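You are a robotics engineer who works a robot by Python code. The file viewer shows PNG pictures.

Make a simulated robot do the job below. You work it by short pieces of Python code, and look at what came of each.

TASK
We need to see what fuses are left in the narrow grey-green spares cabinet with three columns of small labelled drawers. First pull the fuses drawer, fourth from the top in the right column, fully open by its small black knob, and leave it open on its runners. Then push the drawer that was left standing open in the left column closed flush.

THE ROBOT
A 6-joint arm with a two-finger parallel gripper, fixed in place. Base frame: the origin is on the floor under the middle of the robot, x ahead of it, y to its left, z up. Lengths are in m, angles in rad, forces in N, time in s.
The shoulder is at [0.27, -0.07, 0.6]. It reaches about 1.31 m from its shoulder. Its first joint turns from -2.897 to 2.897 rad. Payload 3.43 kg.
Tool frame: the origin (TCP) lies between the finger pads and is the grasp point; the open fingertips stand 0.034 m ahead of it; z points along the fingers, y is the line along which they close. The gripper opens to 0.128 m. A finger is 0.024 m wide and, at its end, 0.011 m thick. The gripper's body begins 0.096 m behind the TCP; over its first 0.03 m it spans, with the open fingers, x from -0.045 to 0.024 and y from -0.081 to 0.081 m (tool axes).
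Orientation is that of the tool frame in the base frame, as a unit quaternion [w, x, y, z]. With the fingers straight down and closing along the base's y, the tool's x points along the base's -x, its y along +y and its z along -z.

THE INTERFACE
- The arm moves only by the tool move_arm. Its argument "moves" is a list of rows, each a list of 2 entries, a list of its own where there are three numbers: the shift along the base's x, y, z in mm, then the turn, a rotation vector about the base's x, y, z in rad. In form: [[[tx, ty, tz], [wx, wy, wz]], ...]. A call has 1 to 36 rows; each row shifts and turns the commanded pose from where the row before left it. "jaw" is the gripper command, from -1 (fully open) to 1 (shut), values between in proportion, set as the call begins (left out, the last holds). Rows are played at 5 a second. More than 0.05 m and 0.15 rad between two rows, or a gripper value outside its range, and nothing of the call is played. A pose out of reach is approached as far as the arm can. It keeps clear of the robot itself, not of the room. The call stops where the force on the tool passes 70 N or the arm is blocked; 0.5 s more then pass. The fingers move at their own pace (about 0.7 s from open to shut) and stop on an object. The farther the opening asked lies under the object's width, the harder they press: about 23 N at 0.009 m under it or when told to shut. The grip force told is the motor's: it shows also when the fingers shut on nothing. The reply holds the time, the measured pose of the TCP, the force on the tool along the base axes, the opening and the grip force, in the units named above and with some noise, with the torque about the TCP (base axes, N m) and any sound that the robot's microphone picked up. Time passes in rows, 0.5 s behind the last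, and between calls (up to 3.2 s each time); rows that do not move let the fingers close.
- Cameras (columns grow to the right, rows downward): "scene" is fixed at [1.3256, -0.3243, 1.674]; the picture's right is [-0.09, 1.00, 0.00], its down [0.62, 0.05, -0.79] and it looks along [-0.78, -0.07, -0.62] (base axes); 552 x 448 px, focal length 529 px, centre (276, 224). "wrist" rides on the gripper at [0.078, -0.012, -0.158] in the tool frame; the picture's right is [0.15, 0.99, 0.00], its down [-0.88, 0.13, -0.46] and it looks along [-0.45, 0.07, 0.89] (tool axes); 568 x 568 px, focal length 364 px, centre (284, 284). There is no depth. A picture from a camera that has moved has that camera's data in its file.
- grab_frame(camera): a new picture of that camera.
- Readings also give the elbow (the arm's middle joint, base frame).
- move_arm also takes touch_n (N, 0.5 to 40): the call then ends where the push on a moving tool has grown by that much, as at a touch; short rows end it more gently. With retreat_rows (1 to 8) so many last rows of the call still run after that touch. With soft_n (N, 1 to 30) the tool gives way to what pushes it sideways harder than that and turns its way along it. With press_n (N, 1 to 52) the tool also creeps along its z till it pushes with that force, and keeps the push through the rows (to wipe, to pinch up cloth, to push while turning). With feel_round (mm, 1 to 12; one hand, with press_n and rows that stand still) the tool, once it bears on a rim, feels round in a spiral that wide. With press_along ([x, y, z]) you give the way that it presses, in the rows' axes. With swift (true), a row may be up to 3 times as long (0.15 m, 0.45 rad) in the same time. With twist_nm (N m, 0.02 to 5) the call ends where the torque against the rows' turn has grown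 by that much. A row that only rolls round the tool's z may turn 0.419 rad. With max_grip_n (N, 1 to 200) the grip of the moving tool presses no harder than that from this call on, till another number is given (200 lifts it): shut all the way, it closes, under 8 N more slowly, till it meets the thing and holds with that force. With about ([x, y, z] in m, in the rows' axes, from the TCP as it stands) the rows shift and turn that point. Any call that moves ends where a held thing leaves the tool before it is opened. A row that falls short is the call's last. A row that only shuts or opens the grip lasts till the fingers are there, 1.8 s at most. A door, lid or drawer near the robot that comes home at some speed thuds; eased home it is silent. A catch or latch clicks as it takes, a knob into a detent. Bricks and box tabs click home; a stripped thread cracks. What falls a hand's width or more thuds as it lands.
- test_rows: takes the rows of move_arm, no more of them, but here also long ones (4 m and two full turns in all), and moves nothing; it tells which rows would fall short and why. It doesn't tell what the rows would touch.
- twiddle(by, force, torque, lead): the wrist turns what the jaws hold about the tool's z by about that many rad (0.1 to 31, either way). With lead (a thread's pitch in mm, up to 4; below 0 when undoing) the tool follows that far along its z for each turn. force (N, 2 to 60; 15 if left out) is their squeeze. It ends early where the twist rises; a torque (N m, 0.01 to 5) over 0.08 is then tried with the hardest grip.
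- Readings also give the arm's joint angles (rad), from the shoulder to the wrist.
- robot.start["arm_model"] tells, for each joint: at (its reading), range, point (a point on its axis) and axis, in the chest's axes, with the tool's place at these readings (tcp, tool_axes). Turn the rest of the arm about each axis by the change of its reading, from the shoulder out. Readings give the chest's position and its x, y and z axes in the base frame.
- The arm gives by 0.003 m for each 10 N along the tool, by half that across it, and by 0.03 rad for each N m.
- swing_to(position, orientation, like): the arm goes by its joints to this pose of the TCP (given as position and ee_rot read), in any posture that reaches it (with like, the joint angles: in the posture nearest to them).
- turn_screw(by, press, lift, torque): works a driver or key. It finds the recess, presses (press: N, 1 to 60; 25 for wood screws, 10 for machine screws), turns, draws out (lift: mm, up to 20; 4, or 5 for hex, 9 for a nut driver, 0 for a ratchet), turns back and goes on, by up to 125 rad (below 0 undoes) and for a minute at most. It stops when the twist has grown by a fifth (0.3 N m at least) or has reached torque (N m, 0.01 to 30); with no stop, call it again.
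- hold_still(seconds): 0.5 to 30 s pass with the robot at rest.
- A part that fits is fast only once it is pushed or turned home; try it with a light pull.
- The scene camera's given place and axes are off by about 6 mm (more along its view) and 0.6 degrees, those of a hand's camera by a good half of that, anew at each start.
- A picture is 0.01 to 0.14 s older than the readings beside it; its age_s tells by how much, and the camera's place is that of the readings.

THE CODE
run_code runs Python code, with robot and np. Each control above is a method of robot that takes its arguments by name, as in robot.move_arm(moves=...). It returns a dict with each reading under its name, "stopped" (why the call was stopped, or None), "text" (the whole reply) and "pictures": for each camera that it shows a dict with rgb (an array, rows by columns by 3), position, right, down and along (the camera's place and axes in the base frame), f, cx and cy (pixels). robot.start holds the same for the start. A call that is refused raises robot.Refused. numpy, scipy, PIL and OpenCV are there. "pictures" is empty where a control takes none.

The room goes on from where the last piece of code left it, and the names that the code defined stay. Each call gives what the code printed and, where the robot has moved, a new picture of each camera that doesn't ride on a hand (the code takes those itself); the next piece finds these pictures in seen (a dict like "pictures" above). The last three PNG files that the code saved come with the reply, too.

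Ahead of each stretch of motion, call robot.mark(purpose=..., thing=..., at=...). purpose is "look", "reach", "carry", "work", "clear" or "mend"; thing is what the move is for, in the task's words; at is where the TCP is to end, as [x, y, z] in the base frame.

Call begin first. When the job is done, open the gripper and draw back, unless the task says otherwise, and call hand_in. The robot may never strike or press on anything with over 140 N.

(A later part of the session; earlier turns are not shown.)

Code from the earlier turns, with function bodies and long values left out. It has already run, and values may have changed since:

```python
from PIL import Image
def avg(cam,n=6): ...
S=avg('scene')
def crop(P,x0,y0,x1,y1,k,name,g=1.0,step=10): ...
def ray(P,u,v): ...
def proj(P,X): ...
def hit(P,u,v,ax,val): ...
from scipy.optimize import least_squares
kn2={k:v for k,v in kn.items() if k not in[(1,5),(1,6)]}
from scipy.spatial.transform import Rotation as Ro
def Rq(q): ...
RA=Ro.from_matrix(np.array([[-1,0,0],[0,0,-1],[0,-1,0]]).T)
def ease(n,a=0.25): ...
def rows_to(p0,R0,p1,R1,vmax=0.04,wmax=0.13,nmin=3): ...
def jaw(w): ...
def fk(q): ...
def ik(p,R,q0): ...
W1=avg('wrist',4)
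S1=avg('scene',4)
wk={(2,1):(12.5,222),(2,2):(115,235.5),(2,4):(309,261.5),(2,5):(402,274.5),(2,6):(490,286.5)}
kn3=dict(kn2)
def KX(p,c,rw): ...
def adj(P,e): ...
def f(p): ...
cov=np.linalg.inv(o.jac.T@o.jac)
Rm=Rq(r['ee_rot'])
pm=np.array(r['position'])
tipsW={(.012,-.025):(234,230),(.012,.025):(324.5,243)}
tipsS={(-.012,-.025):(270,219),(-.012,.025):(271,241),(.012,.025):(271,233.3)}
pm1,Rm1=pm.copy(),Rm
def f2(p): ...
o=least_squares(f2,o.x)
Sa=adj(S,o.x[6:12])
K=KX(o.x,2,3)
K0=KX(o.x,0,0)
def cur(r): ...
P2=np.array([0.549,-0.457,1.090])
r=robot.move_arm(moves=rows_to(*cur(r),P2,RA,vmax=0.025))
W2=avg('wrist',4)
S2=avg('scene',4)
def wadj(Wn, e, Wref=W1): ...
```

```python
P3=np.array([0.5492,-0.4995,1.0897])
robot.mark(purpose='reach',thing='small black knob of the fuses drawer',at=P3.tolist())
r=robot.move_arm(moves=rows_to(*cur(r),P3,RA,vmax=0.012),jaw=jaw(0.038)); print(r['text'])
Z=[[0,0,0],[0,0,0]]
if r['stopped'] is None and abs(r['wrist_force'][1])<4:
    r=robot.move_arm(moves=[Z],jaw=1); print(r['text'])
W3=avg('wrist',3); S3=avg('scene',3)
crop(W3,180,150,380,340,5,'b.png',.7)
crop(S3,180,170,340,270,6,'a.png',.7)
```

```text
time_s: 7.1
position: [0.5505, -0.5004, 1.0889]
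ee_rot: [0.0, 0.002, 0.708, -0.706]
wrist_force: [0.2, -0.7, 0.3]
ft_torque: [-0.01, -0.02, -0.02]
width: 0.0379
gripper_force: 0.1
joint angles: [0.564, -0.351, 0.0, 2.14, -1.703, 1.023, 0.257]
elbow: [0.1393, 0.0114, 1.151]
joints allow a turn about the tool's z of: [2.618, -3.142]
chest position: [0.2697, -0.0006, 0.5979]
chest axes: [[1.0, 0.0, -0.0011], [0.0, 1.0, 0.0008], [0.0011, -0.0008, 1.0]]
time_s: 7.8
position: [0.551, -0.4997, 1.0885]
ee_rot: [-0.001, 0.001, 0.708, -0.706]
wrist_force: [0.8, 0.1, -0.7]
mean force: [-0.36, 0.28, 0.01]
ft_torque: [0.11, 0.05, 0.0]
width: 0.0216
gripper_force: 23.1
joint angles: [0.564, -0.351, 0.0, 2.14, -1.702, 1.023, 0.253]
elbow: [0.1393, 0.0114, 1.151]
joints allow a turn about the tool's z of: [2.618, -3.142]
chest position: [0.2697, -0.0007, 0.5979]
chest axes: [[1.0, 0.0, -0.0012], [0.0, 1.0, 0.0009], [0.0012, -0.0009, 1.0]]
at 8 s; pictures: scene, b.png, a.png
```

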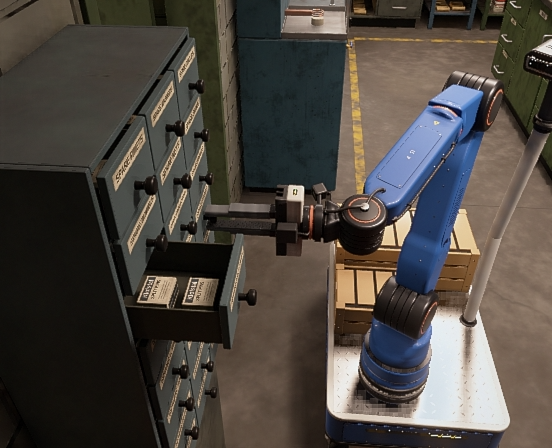

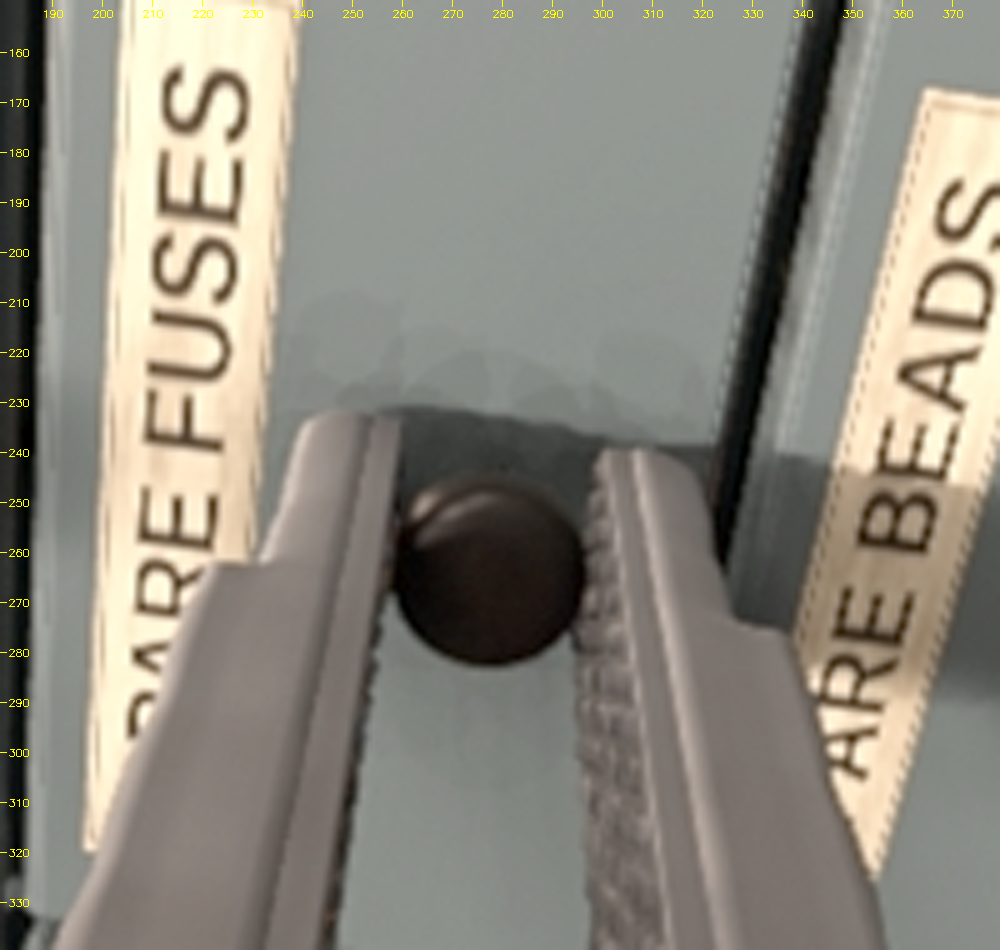

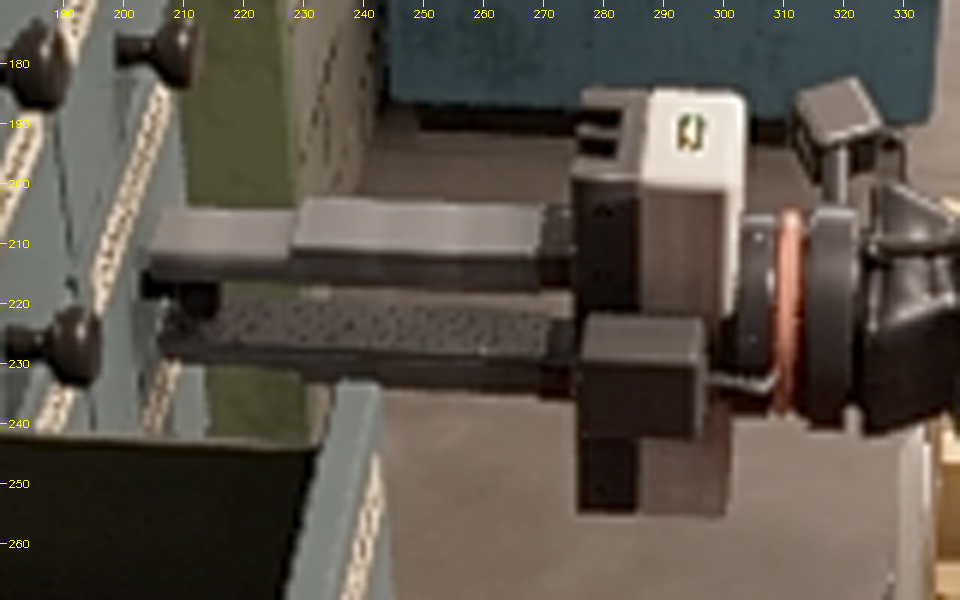

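```python
Sa=adj(S,o.x[6:12])
print('top',hit(Sa,90,167,1,-0.560).round(3)); zt=hit(Sa,90,167,1,-0.560)[2]
print(hit(Sa,68,24,2,zt).round(3),hit(Sa,187,27,2,zt).round(3))
pg,_=cur(r)
robot.mark(purpose='work',thing='fuses drawer, pulled open by its knob',at=(pg+[0,0.11,0]).tolist())
r=robot.move_arm(moves=[[[-0.03,5,0],[0,0,0]]]*22,touch_n=14); print(r['text'])
W4=avg('wrist',3); S4=avg('scene',3)
crop(W4,0,0,568,568,2,'w.png',.8,40)
crop(S4,160,140,340,290,6,'a.png',.6)
```

```text
top [ 0.883 -0.56   1.397]
[ 0.429 -0.773  1.397] [ 0.429 -0.565  1.397]
time_s: 12.6
position: [0.5508, -0.3898, 1.0888]
ee_rot: [-0.001, -0.001, 0.708, -0.706]
wrist_force: [2.9, -1.3, 0.6]
ft_torque: [0.28, 0.02, 0.03]
width: 0.0216
gripper_force: 22.8
joint angles: [0.236, -0.435, 0.0, 2.194, -1.614, 1.339, 0.194]
elbow: [0.0725, -0.0218, 1.1379]
joints allow a turn about the tool's z of: [2.793, -3.142]
chest position: [0.2697, -0.0007, 0.5979]
chest axes: [[1.0, 0.0, -0.0012], [0.0, 1.0, 0.001], [0.0012, -0.001, 1.0]]
at 13 s; pictures: scene, w.png, a.png
```

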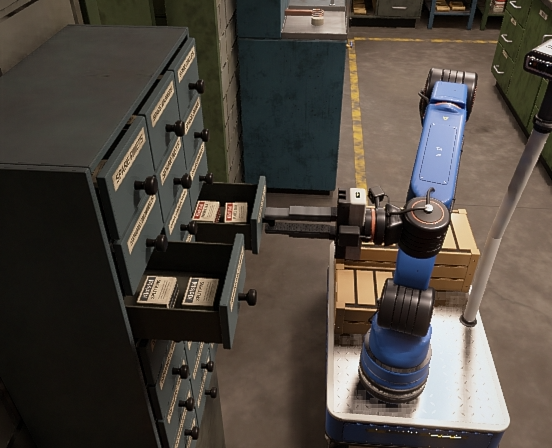

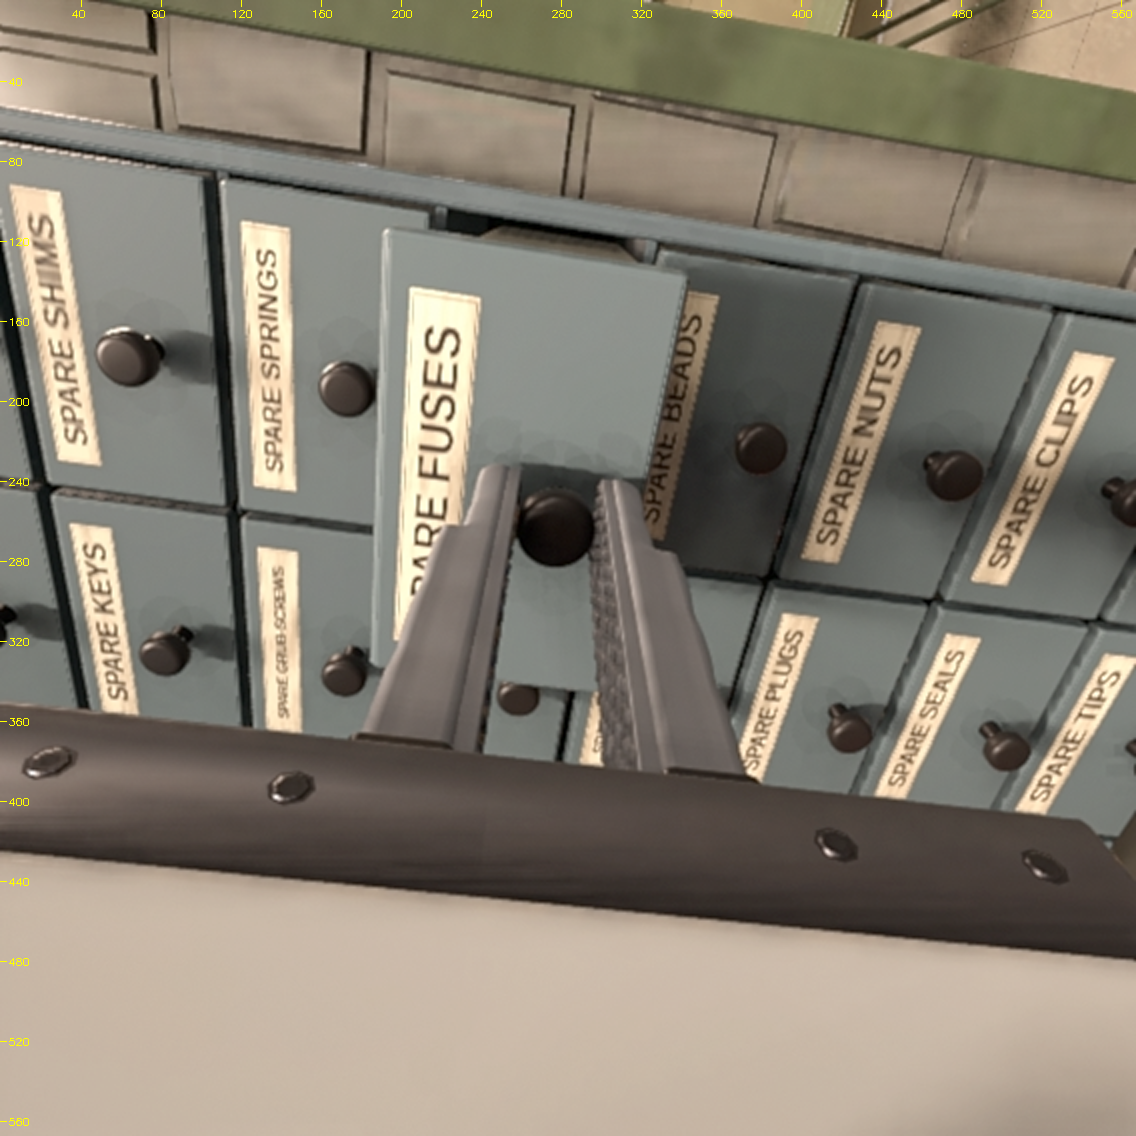

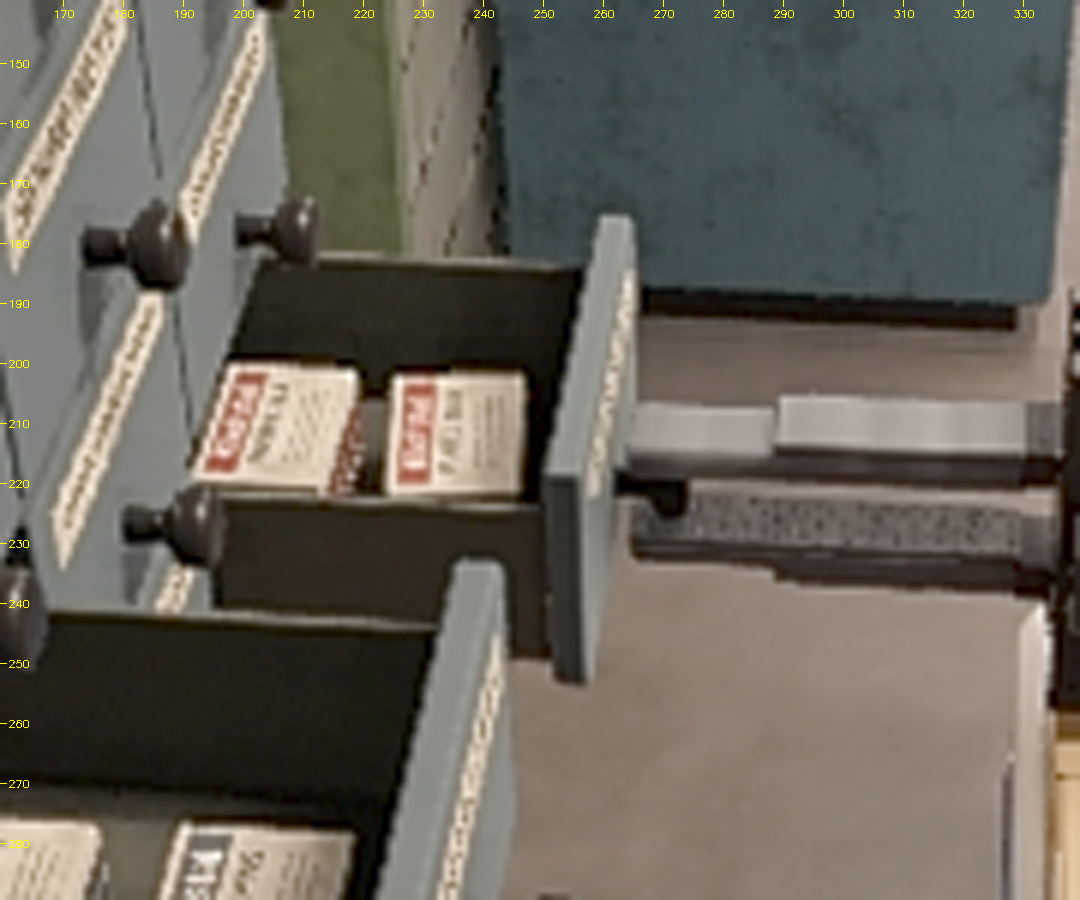

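```python
p,_=cur(r)
robot.mark(purpose='work',thing='fuses drawer, pulled fully open by its knob',at=(p+[0,0.055,0]).tolist())
r=robot.move_arm(moves=[[[0.04,4,0],[0,0,0]]]*14,touch_n=7); print(r['text'])
print('travel',np.array(r['position'])-pg)
W5=avg('wrist',3); S5=avg('scene',3)
crop(W5,120,60,400,340,4,'w.png',.8,20)
crop(S5,160,140,340,290,6,'a.png',.6)
```

```text
time_s: 14.8
position: [0.5508, -0.3625, 1.0882]
ee_rot: [-0.001, -0.001, 0.708, -0.707]
wrist_force: [-0.4, -1.0, -0.6]
ft_torque: [0.03, -0.07, 0.02]
width: 0.0216
gripper_force: 22.9
joint angles: [0.145, -0.445, 0.0, 2.201, -1.599, 1.429, 0.187]
elbow: [0.0676, -0.0387, 1.1363]
joints allow a turn about the tool's z of: [2.793, -3.142]
chest position: [0.2696, -0.0006, 0.5979]
chest axes: [[1.0, 0.0001, -0.0011], [-0.0001, 1.0, 0.0009], [0.0011, -0.0009, 1.0]]
stopped in row 9: the force on the tool changed by as much as was asked; the commanded pose now lies on the row's line, as far along as the tool got
travel [-0.0002  0.1372 -0.0003]
at 15 s; pictures: scene, w.png, a.png
```

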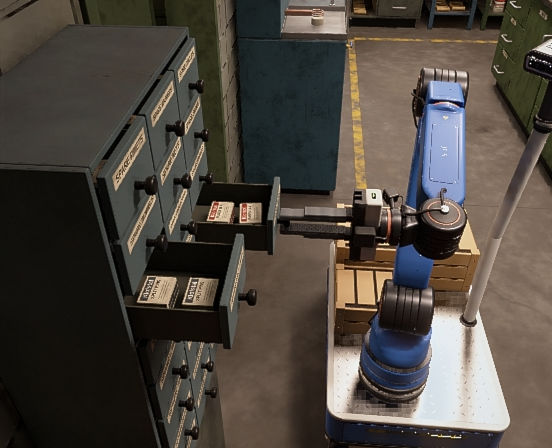

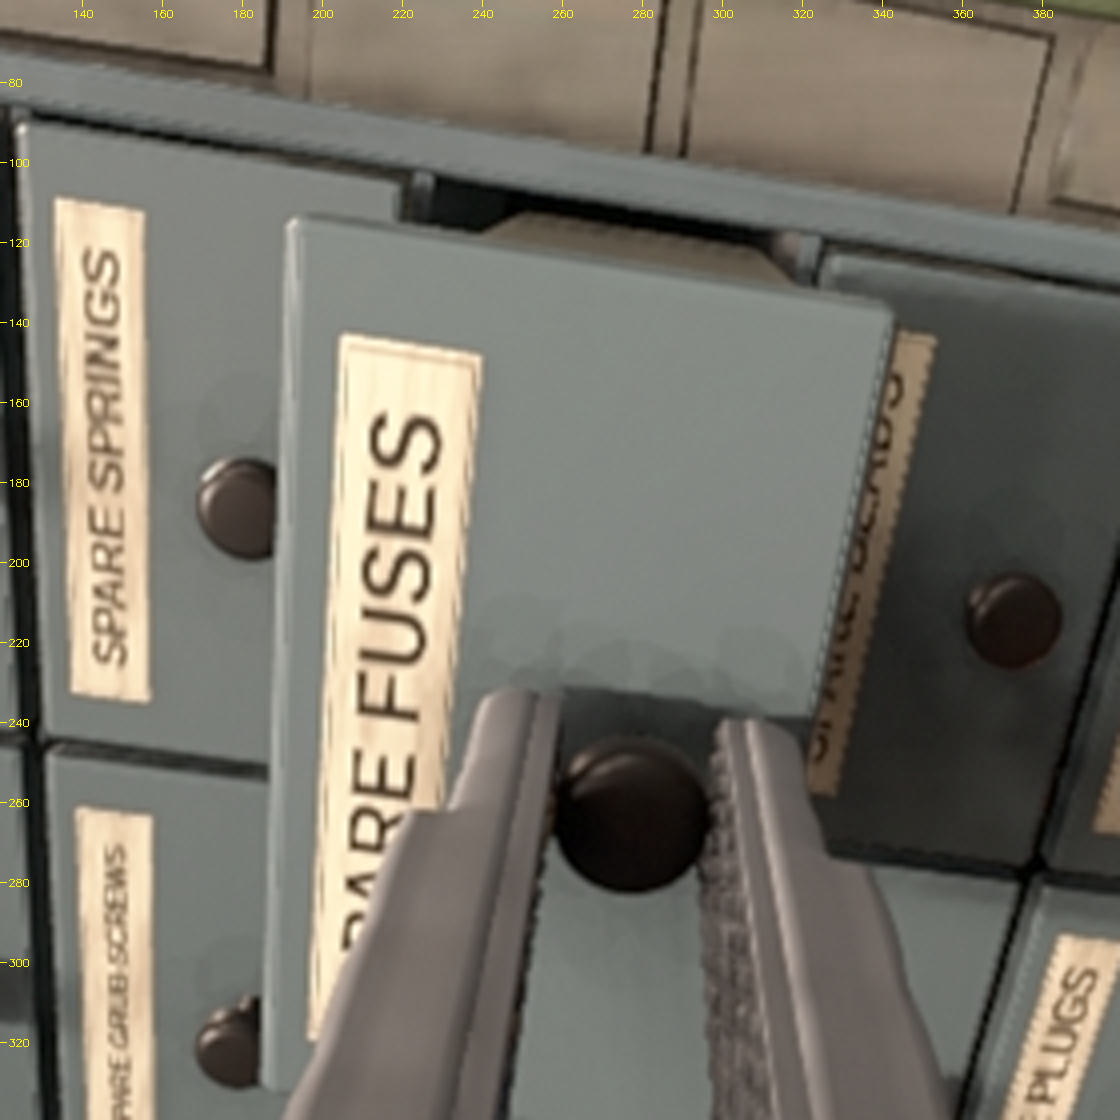

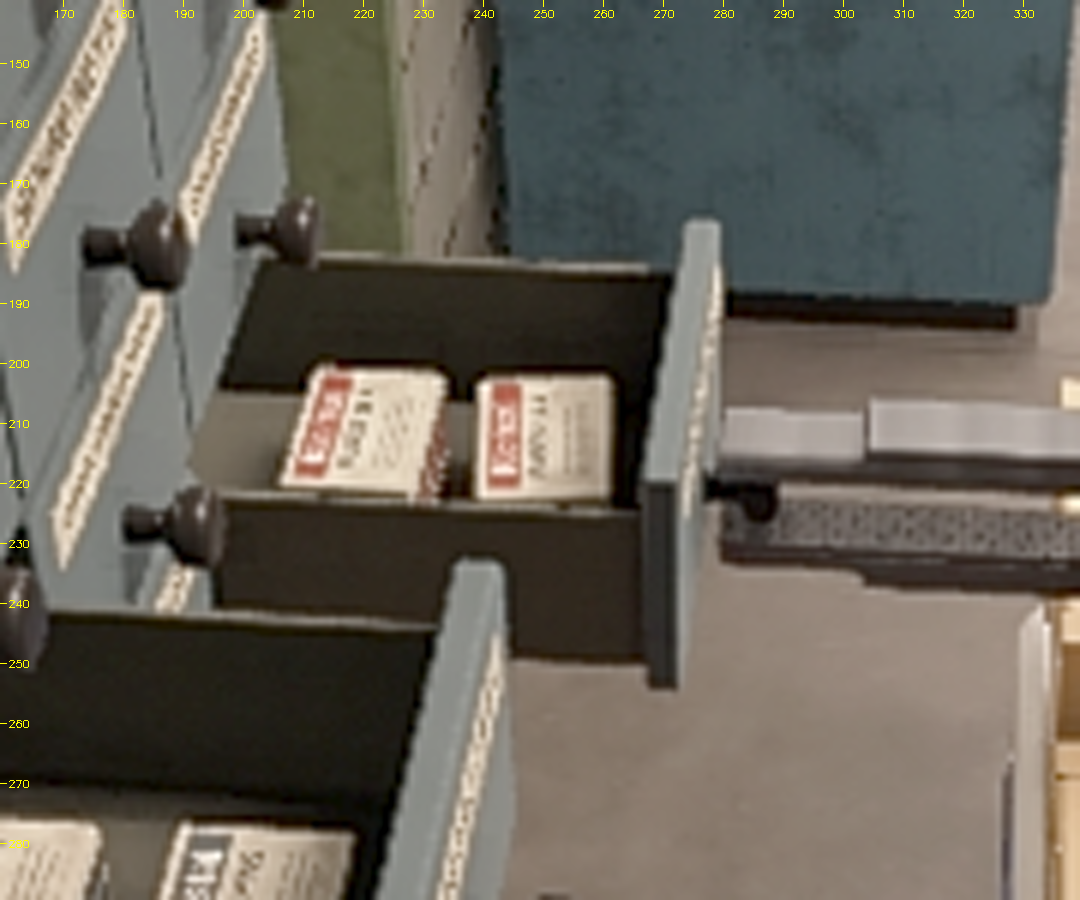

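```python
p,_=cur(r)
robot.mark(purpose='work',thing='fuses drawer, pulled against its end stop',at=(p+[0,0.003,0]).tolist())
r=robot.move_arm(moves=[[[0,1.5,0],[0,0,0]]]*7,touch_n=13); print(r['text'])
print('travel',np.array(r['position'])-pg)
W6=avg('wrist',3); S6=avg('scene',3)
crop(W6,120,60,400,340,4,'w.png',.8,20)
crop(S6,160,140,340,290,6,'a.png',.6)
```

```text
time_s: 16.3
position: [0.5508, -0.3625, 1.0882]
ee_rot: [-0.001, -0.001, 0.708, -0.707]
wrist_force: [0.3, -3.5, 0.5]
ft_torque: [0.2, -0.06, -0.01]
width: 0.0216
gripper_force: 23.2
joint angles: [0.145, -0.445, 0.0, 2.201, -1.599, 1.429, 0.188]
elbow: [0.0676, -0.0387, 1.1363]
joints allow a turn about the tool's z of: [2.793, -3.142]
chest position: [0.2696, -0.0006, 0.5979]
chest axes: [[1.0, 0.0001, -0.0011], [-0.0001, 1.0, 0.001], [0.0011, -0.001, 1.0]]
stopped in row 5: the force on the tool changed by as much as was asked; the commanded pose now lies on the row's line, as far along as the tool got
travel [-0.0002  0.1372 -0.0003]
at 16 s; pictures: scene, w.png, a.png
```

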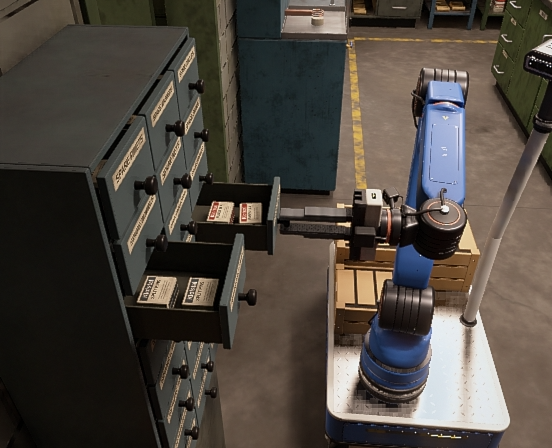

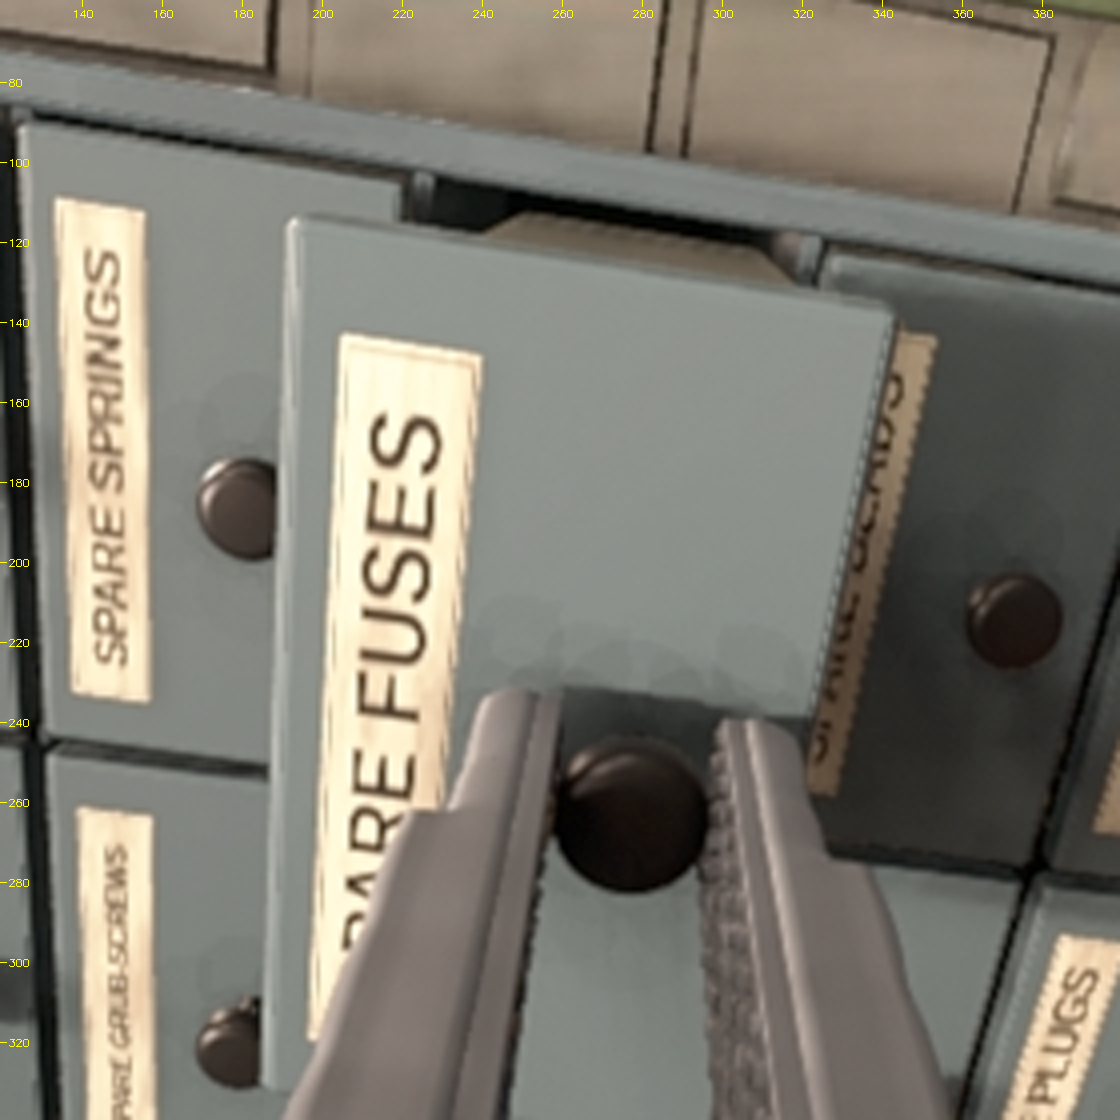

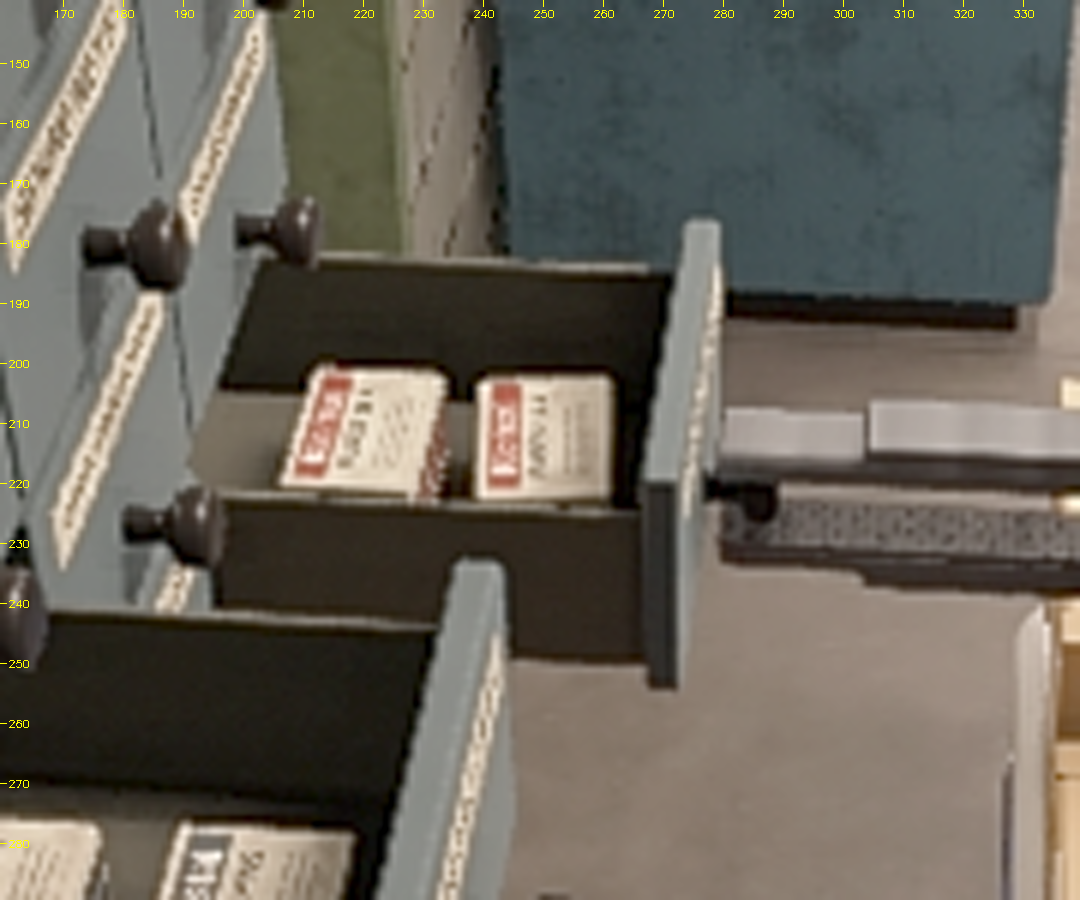

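```python
p,R=cur(r)
Pc=p+[0,0.042,0]
robot.mark(purpose='clear',thing='small black knob of the fuses drawer',at=Pc.tolist())
r=robot.move_arm(moves=[Z],jaw=jaw(0.042)); print(r['width'],r['wrist_force'],r['position'])
assert r['width']>0.034
r=robot.move_arm(moves=rows_to(p,R,Pc,R,vmax=0.02)); print(r['position'],r['stopped'])
P4=np.array([0.8306,-0.345,1.1745])
robot.mark(purpose='reach',thing='drawer left standing open in the left column',at=P4.tolist())
p,R=cur(r)
rows=rows_to(p,R,P4,RA,vmax=0.04)
# keep the inward part of the move for the second half of the crossing
n=len(rows); wy=np.array([0 if i<n//3 else rows[i][0][0] for i in range(n)]); wy=wy/wy.sum()
for i in range(n): rows[i][0][1]=float((P4[1]-p[1])*1000*wy[i])
r=robot.move_arm(moves=rows,jaw=1); print(r['text'])
W7=avg('wrist',3); S7=avg('scene',3)
crop(W7,0,0,568,568,2,'w.png',.8,40)
crop(S7,180,160,360,360,5,'a.png',.6)
KO=hit(Sa,251.5,296.5,2,KX(o.x,0,2)[2]); print(KO,proj(wadj(W7,o.x[12:18]),KO))
```

```text
0.0423 [-0.6, 0.7, -0.4] [0.5501, -0.3601, 1.0884]
[0.5498, -0.3188, 1.0886] None
time_s: 20.1
position: [0.8312, -0.3452, 1.1739]
ee_rot: [0.001, -0.001, -0.706, 0.708]
wrist_force: [0.5, -0.3, -0.8]
ft_torque: [-0.03, -0.03, -0.01]
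width: 0.0
gripper_force: 18.3
joint angles: [0.044, 0.045, 0.0, 1.602, -1.574, 1.531, 0.08]
elbow: [0.3406, -0.0748, 1.1718]
joints allow a turn about the tool's z of: [2.793, -2.967]
chest position: [0.27, -0.0006, 0.5977]
chest axes: [[1.0, 0.0, -0.0017], [0.0, 1.0, 0.0008], [0.0017, -0.0008, 1.0]]
[ 0.83062969 -0.4102312   1.17451559] [276.35288872 238.22056014]
at 20 s; pictures: scene, w.png, a.png
```

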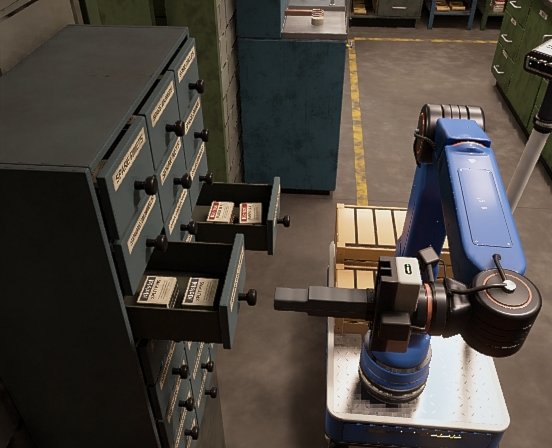

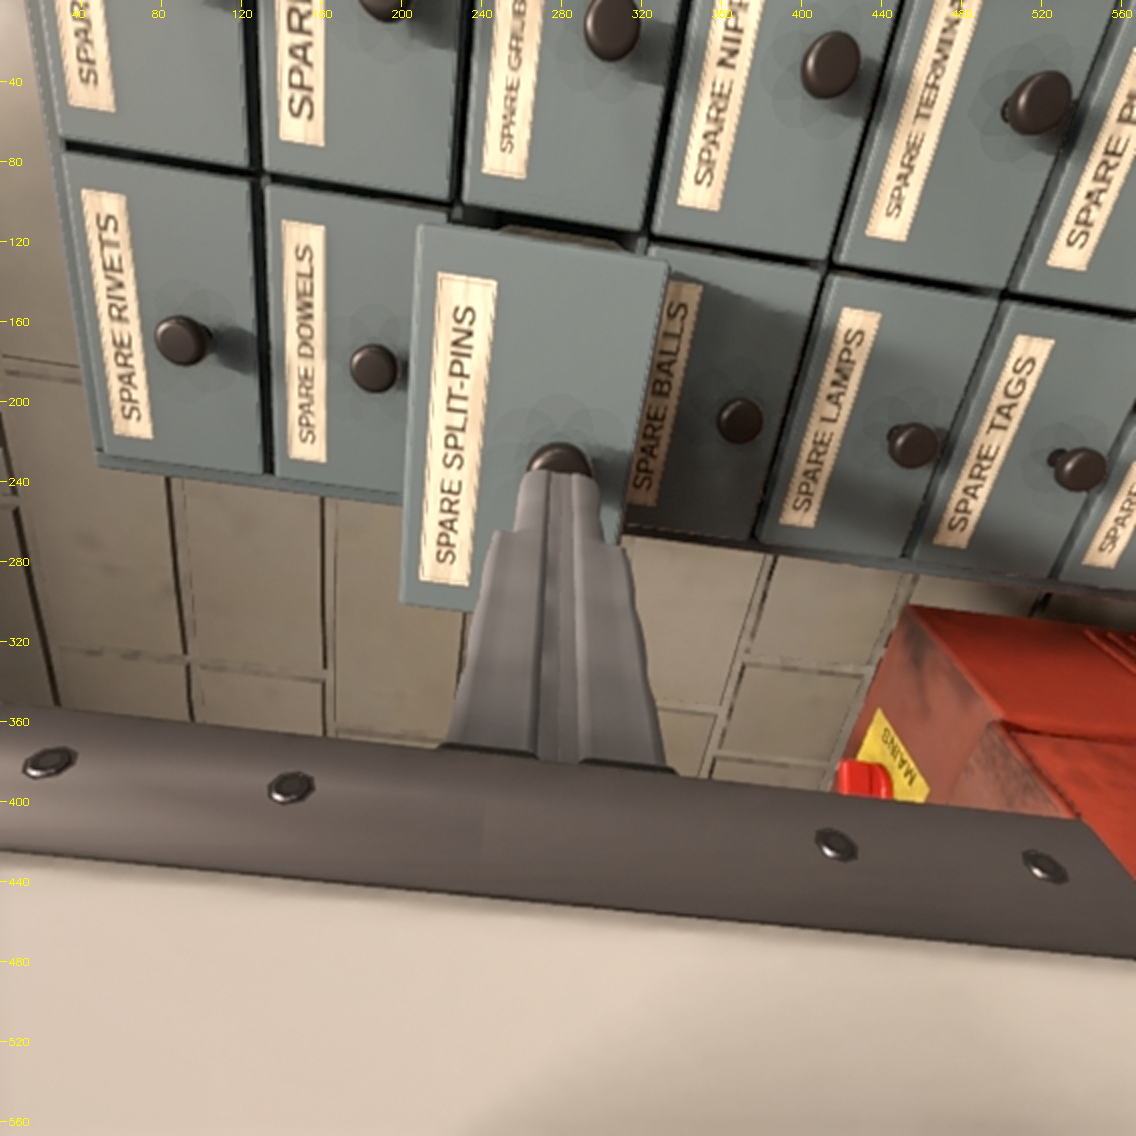

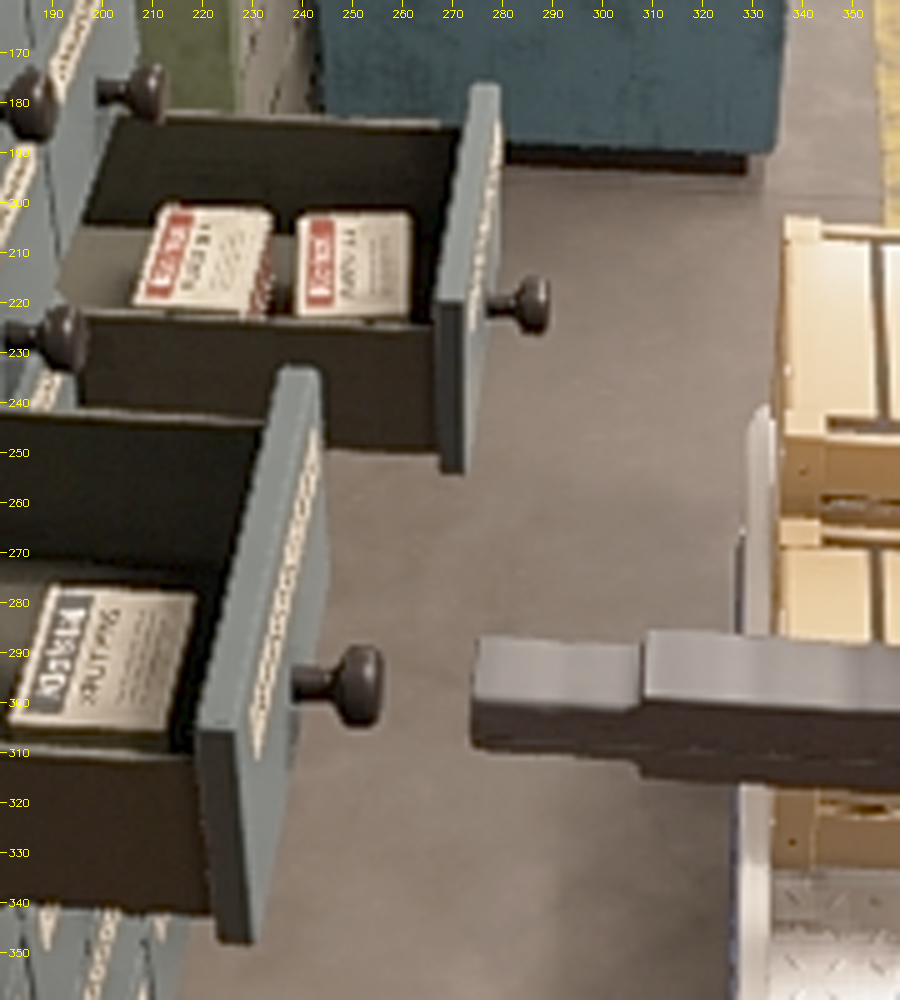

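```python
p,R=cur(r)
robot.mark(purpose='work',thing='drawer left standing open in the left column, pushed closed flush',at=[0.8312,-0.481,1.1739])
rows=[[[0,-5,0],[0,0,0]]]*25+[[[0,-2.5,0],[0,0,0]]]*8
r=robot.move_arm(moves=rows,touch_n=10); print(r['text'])
W8=avg('wrist',3); S8=avg('scene',4)
crop(W8,0,0,568,568,2,'w.png',.8,40)
crop(S8,90,160,300,400,5,'a.png',.6)
print(proj(Sa,KX(o.x,0,2)))
```

```text
time_s: 27.0
position: [0.8323, -0.4797, 1.1737]
ee_rot: [-0.001, 0.0, 0.707, -0.707]
wrist_force: [0.9, 4.6, -1.5]
ft_torque: [0.08, -0.01, 0.02]
width: 0.0
gripper_force: 18.9
joint angles: [0.274, 0.082, 0.0, 1.559, -1.592, 1.297, 0.075]
elbow: [0.3603, -0.0973, 1.1668]
joints allow a turn about the tool's z of: [2.793, -2.967]
chest position: [0.27, -0.0008, 0.5977]
chest axes: [[1.0, -0.0002, -0.0017], [0.0002, 1.0, 0.001], [0.0017, -0.001, 1.0]]
heard: thud
stopped in row 32: the force on the tool changed by as much as was asked; the commanded pose now lies on the row's line, as far along as the tool got
[169.68434533 291.54775024]
at 27 s; pictures: scene, w.png, a.png
```

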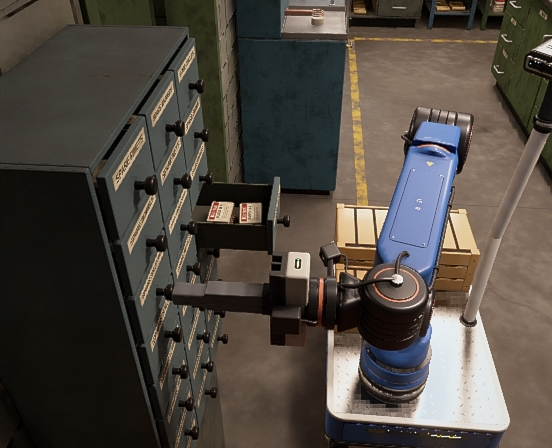

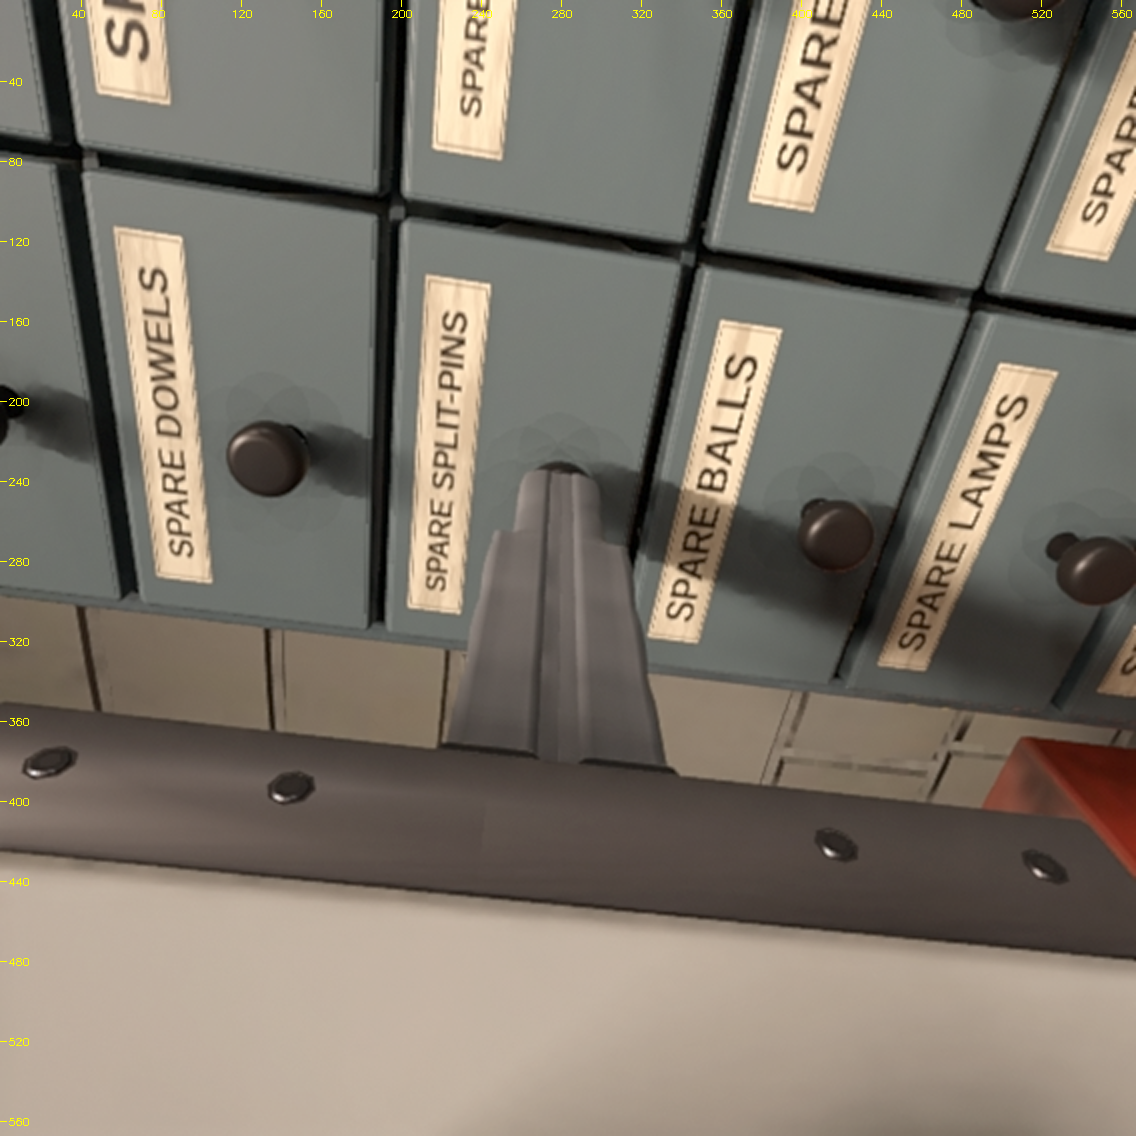

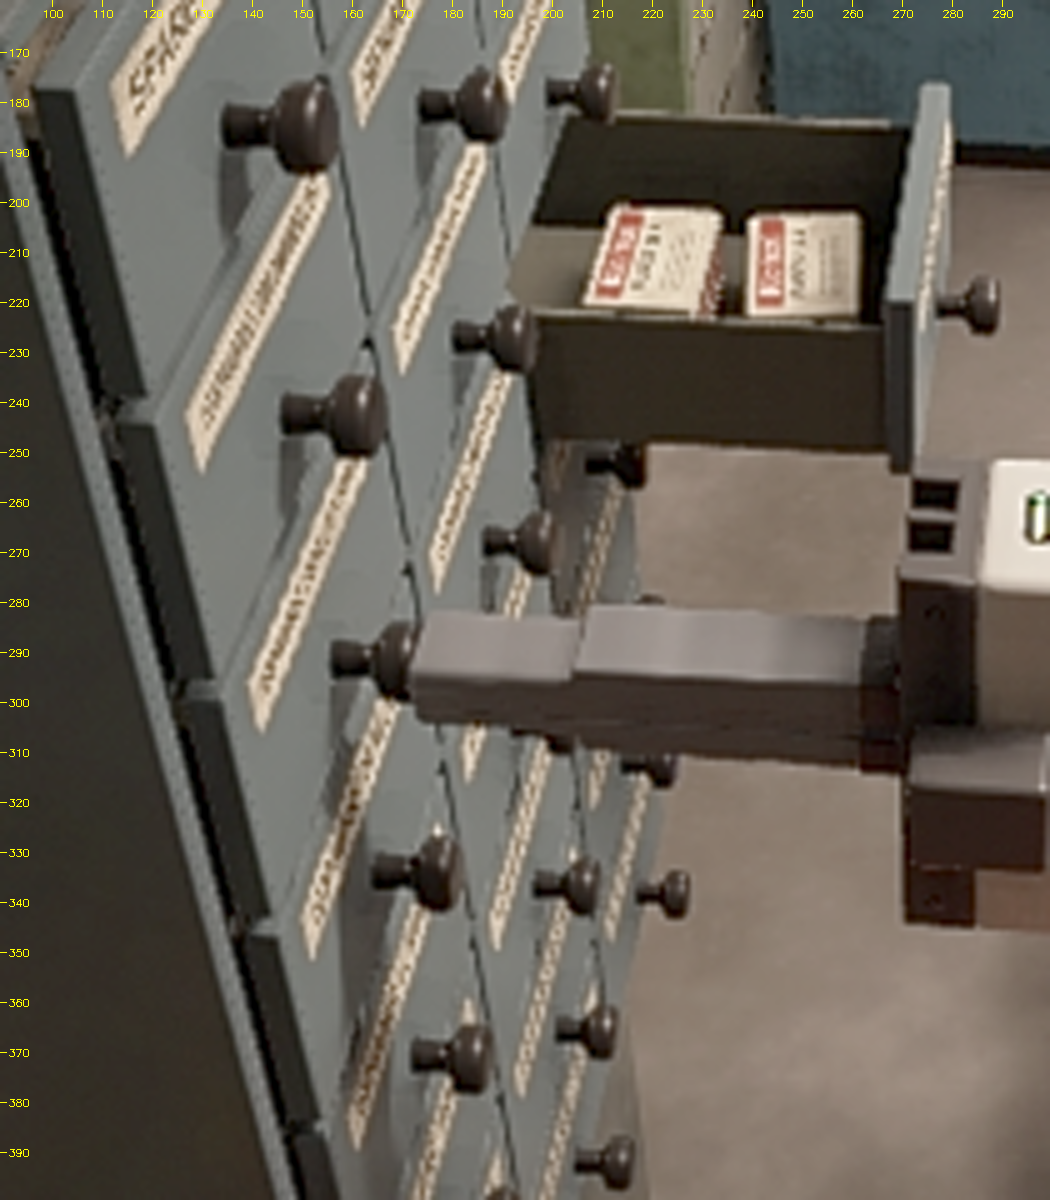

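```python
p,R=cur(r)
Pe=p+[0,0.16,0]
robot.mark(purpose='clear',thing='closed drawer in the left column',at=Pe.tolist())
r=robot.move_arm(moves=rows_to(p,R,Pe,R,vmax=0.035),jaw=-1); print(r['text'])
W9=avg('wrist',3); S9=avg('scene',5)
Image.fromarray(np.ascontiguousarray(np.rot90(W9['rgb'],-1))).resize((1000,1000),Image.LANCZOS).save('w.png')
crop(S9,90,160,300,400,5,'a.png',.6)
print('closed knob expected at',proj(Sa,KX(o.x,0,2)),' fuses knob expected at',proj(Sa,K+[0,0.1372,0]))
```

```text
time_s: 28.7
position: [0.83, -0.3186, 1.176]
ee_rot: [-0.002, -0.001, -0.707, 0.707]
wrist_force: [-0.7, 0.5, -0.3]
ft_torque: [-0.01, 0.0, 0.01]
width: 0.1281
gripper_force: 0.0
joint angles: [-0.003, 0.042, 0.0, 1.604, -1.574, 1.573, 0.08]
elbow: [0.3405, -0.0705, 1.1704]
joints allow a turn about the tool's z of: [2.793, -2.967]
chest position: [0.27, -0.0006, 0.5978]
chest axes: [[1.0, -0.0001, -0.0016], [0.0001, 1.0, 0.0008], [0.0016, -0.0008, 1.0]]
closed knob expected at [169.68434533 291.54775024]  fuses knob expected at [286.42193973 220.68173097]
at 29 s; pictures: scene, w.png, a.png
```

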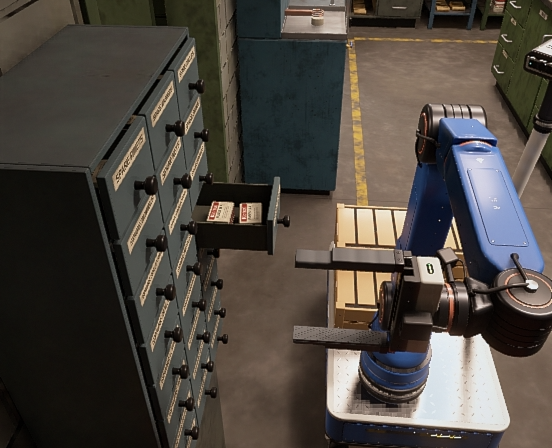

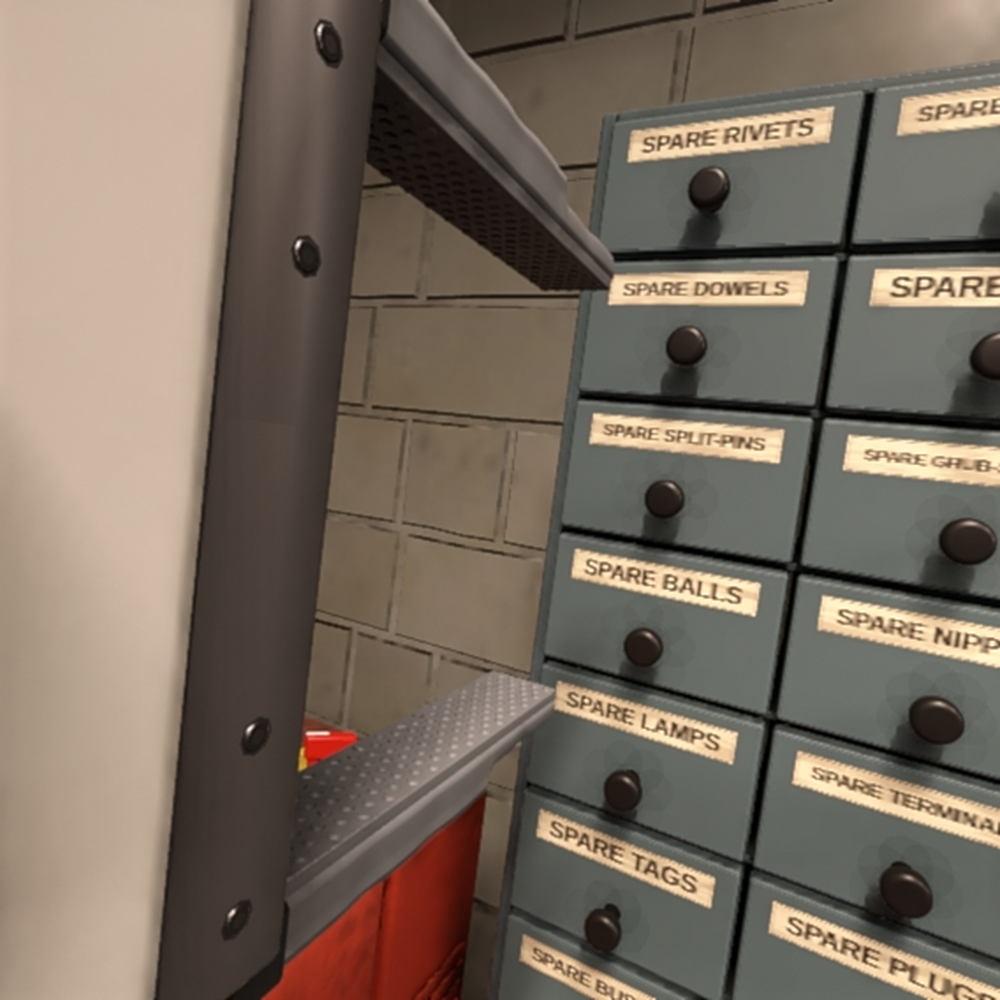

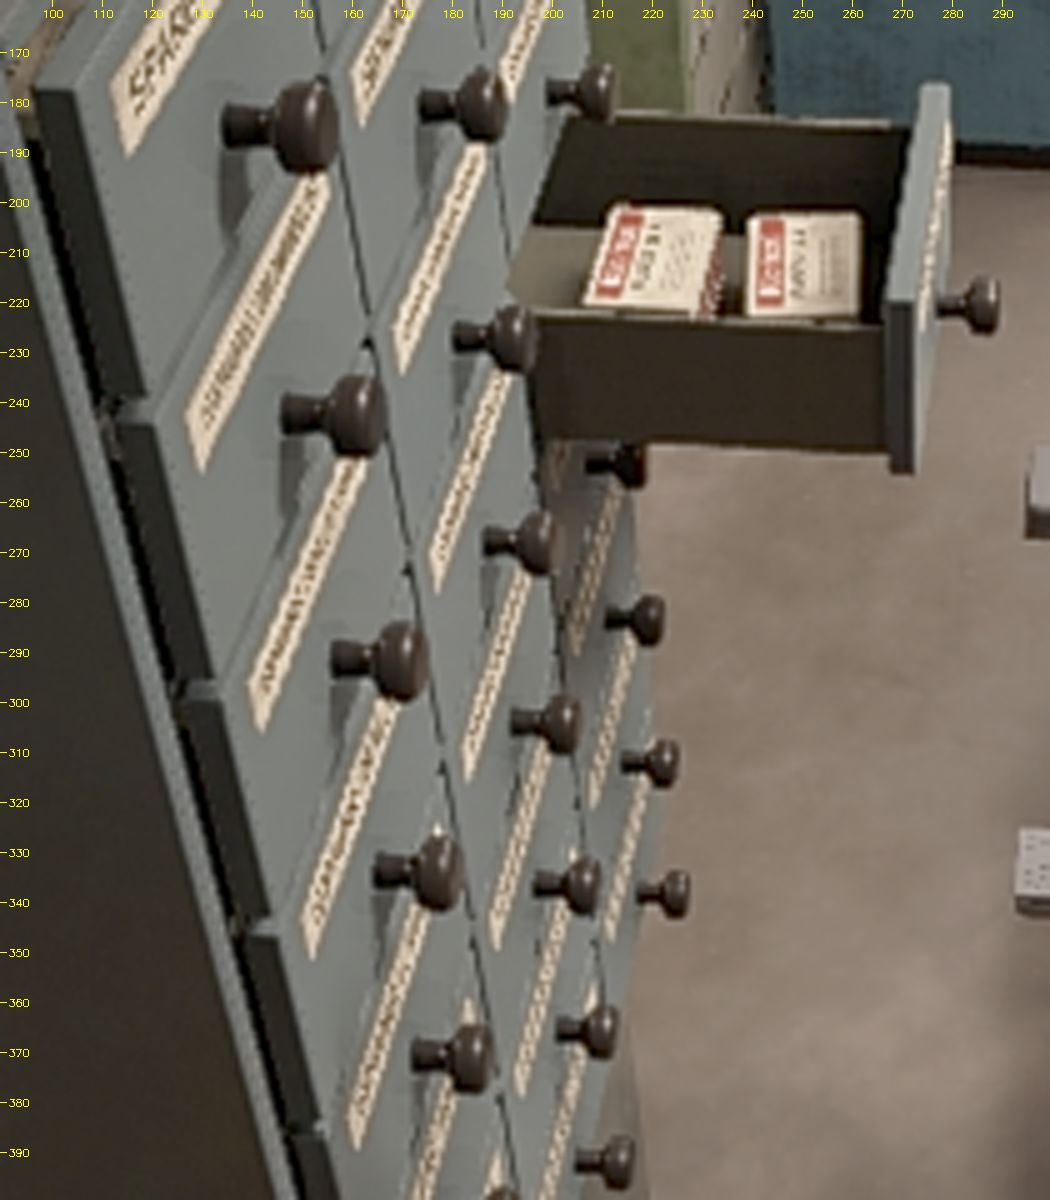

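Request:
hand_in()

```text
Handed in.
```

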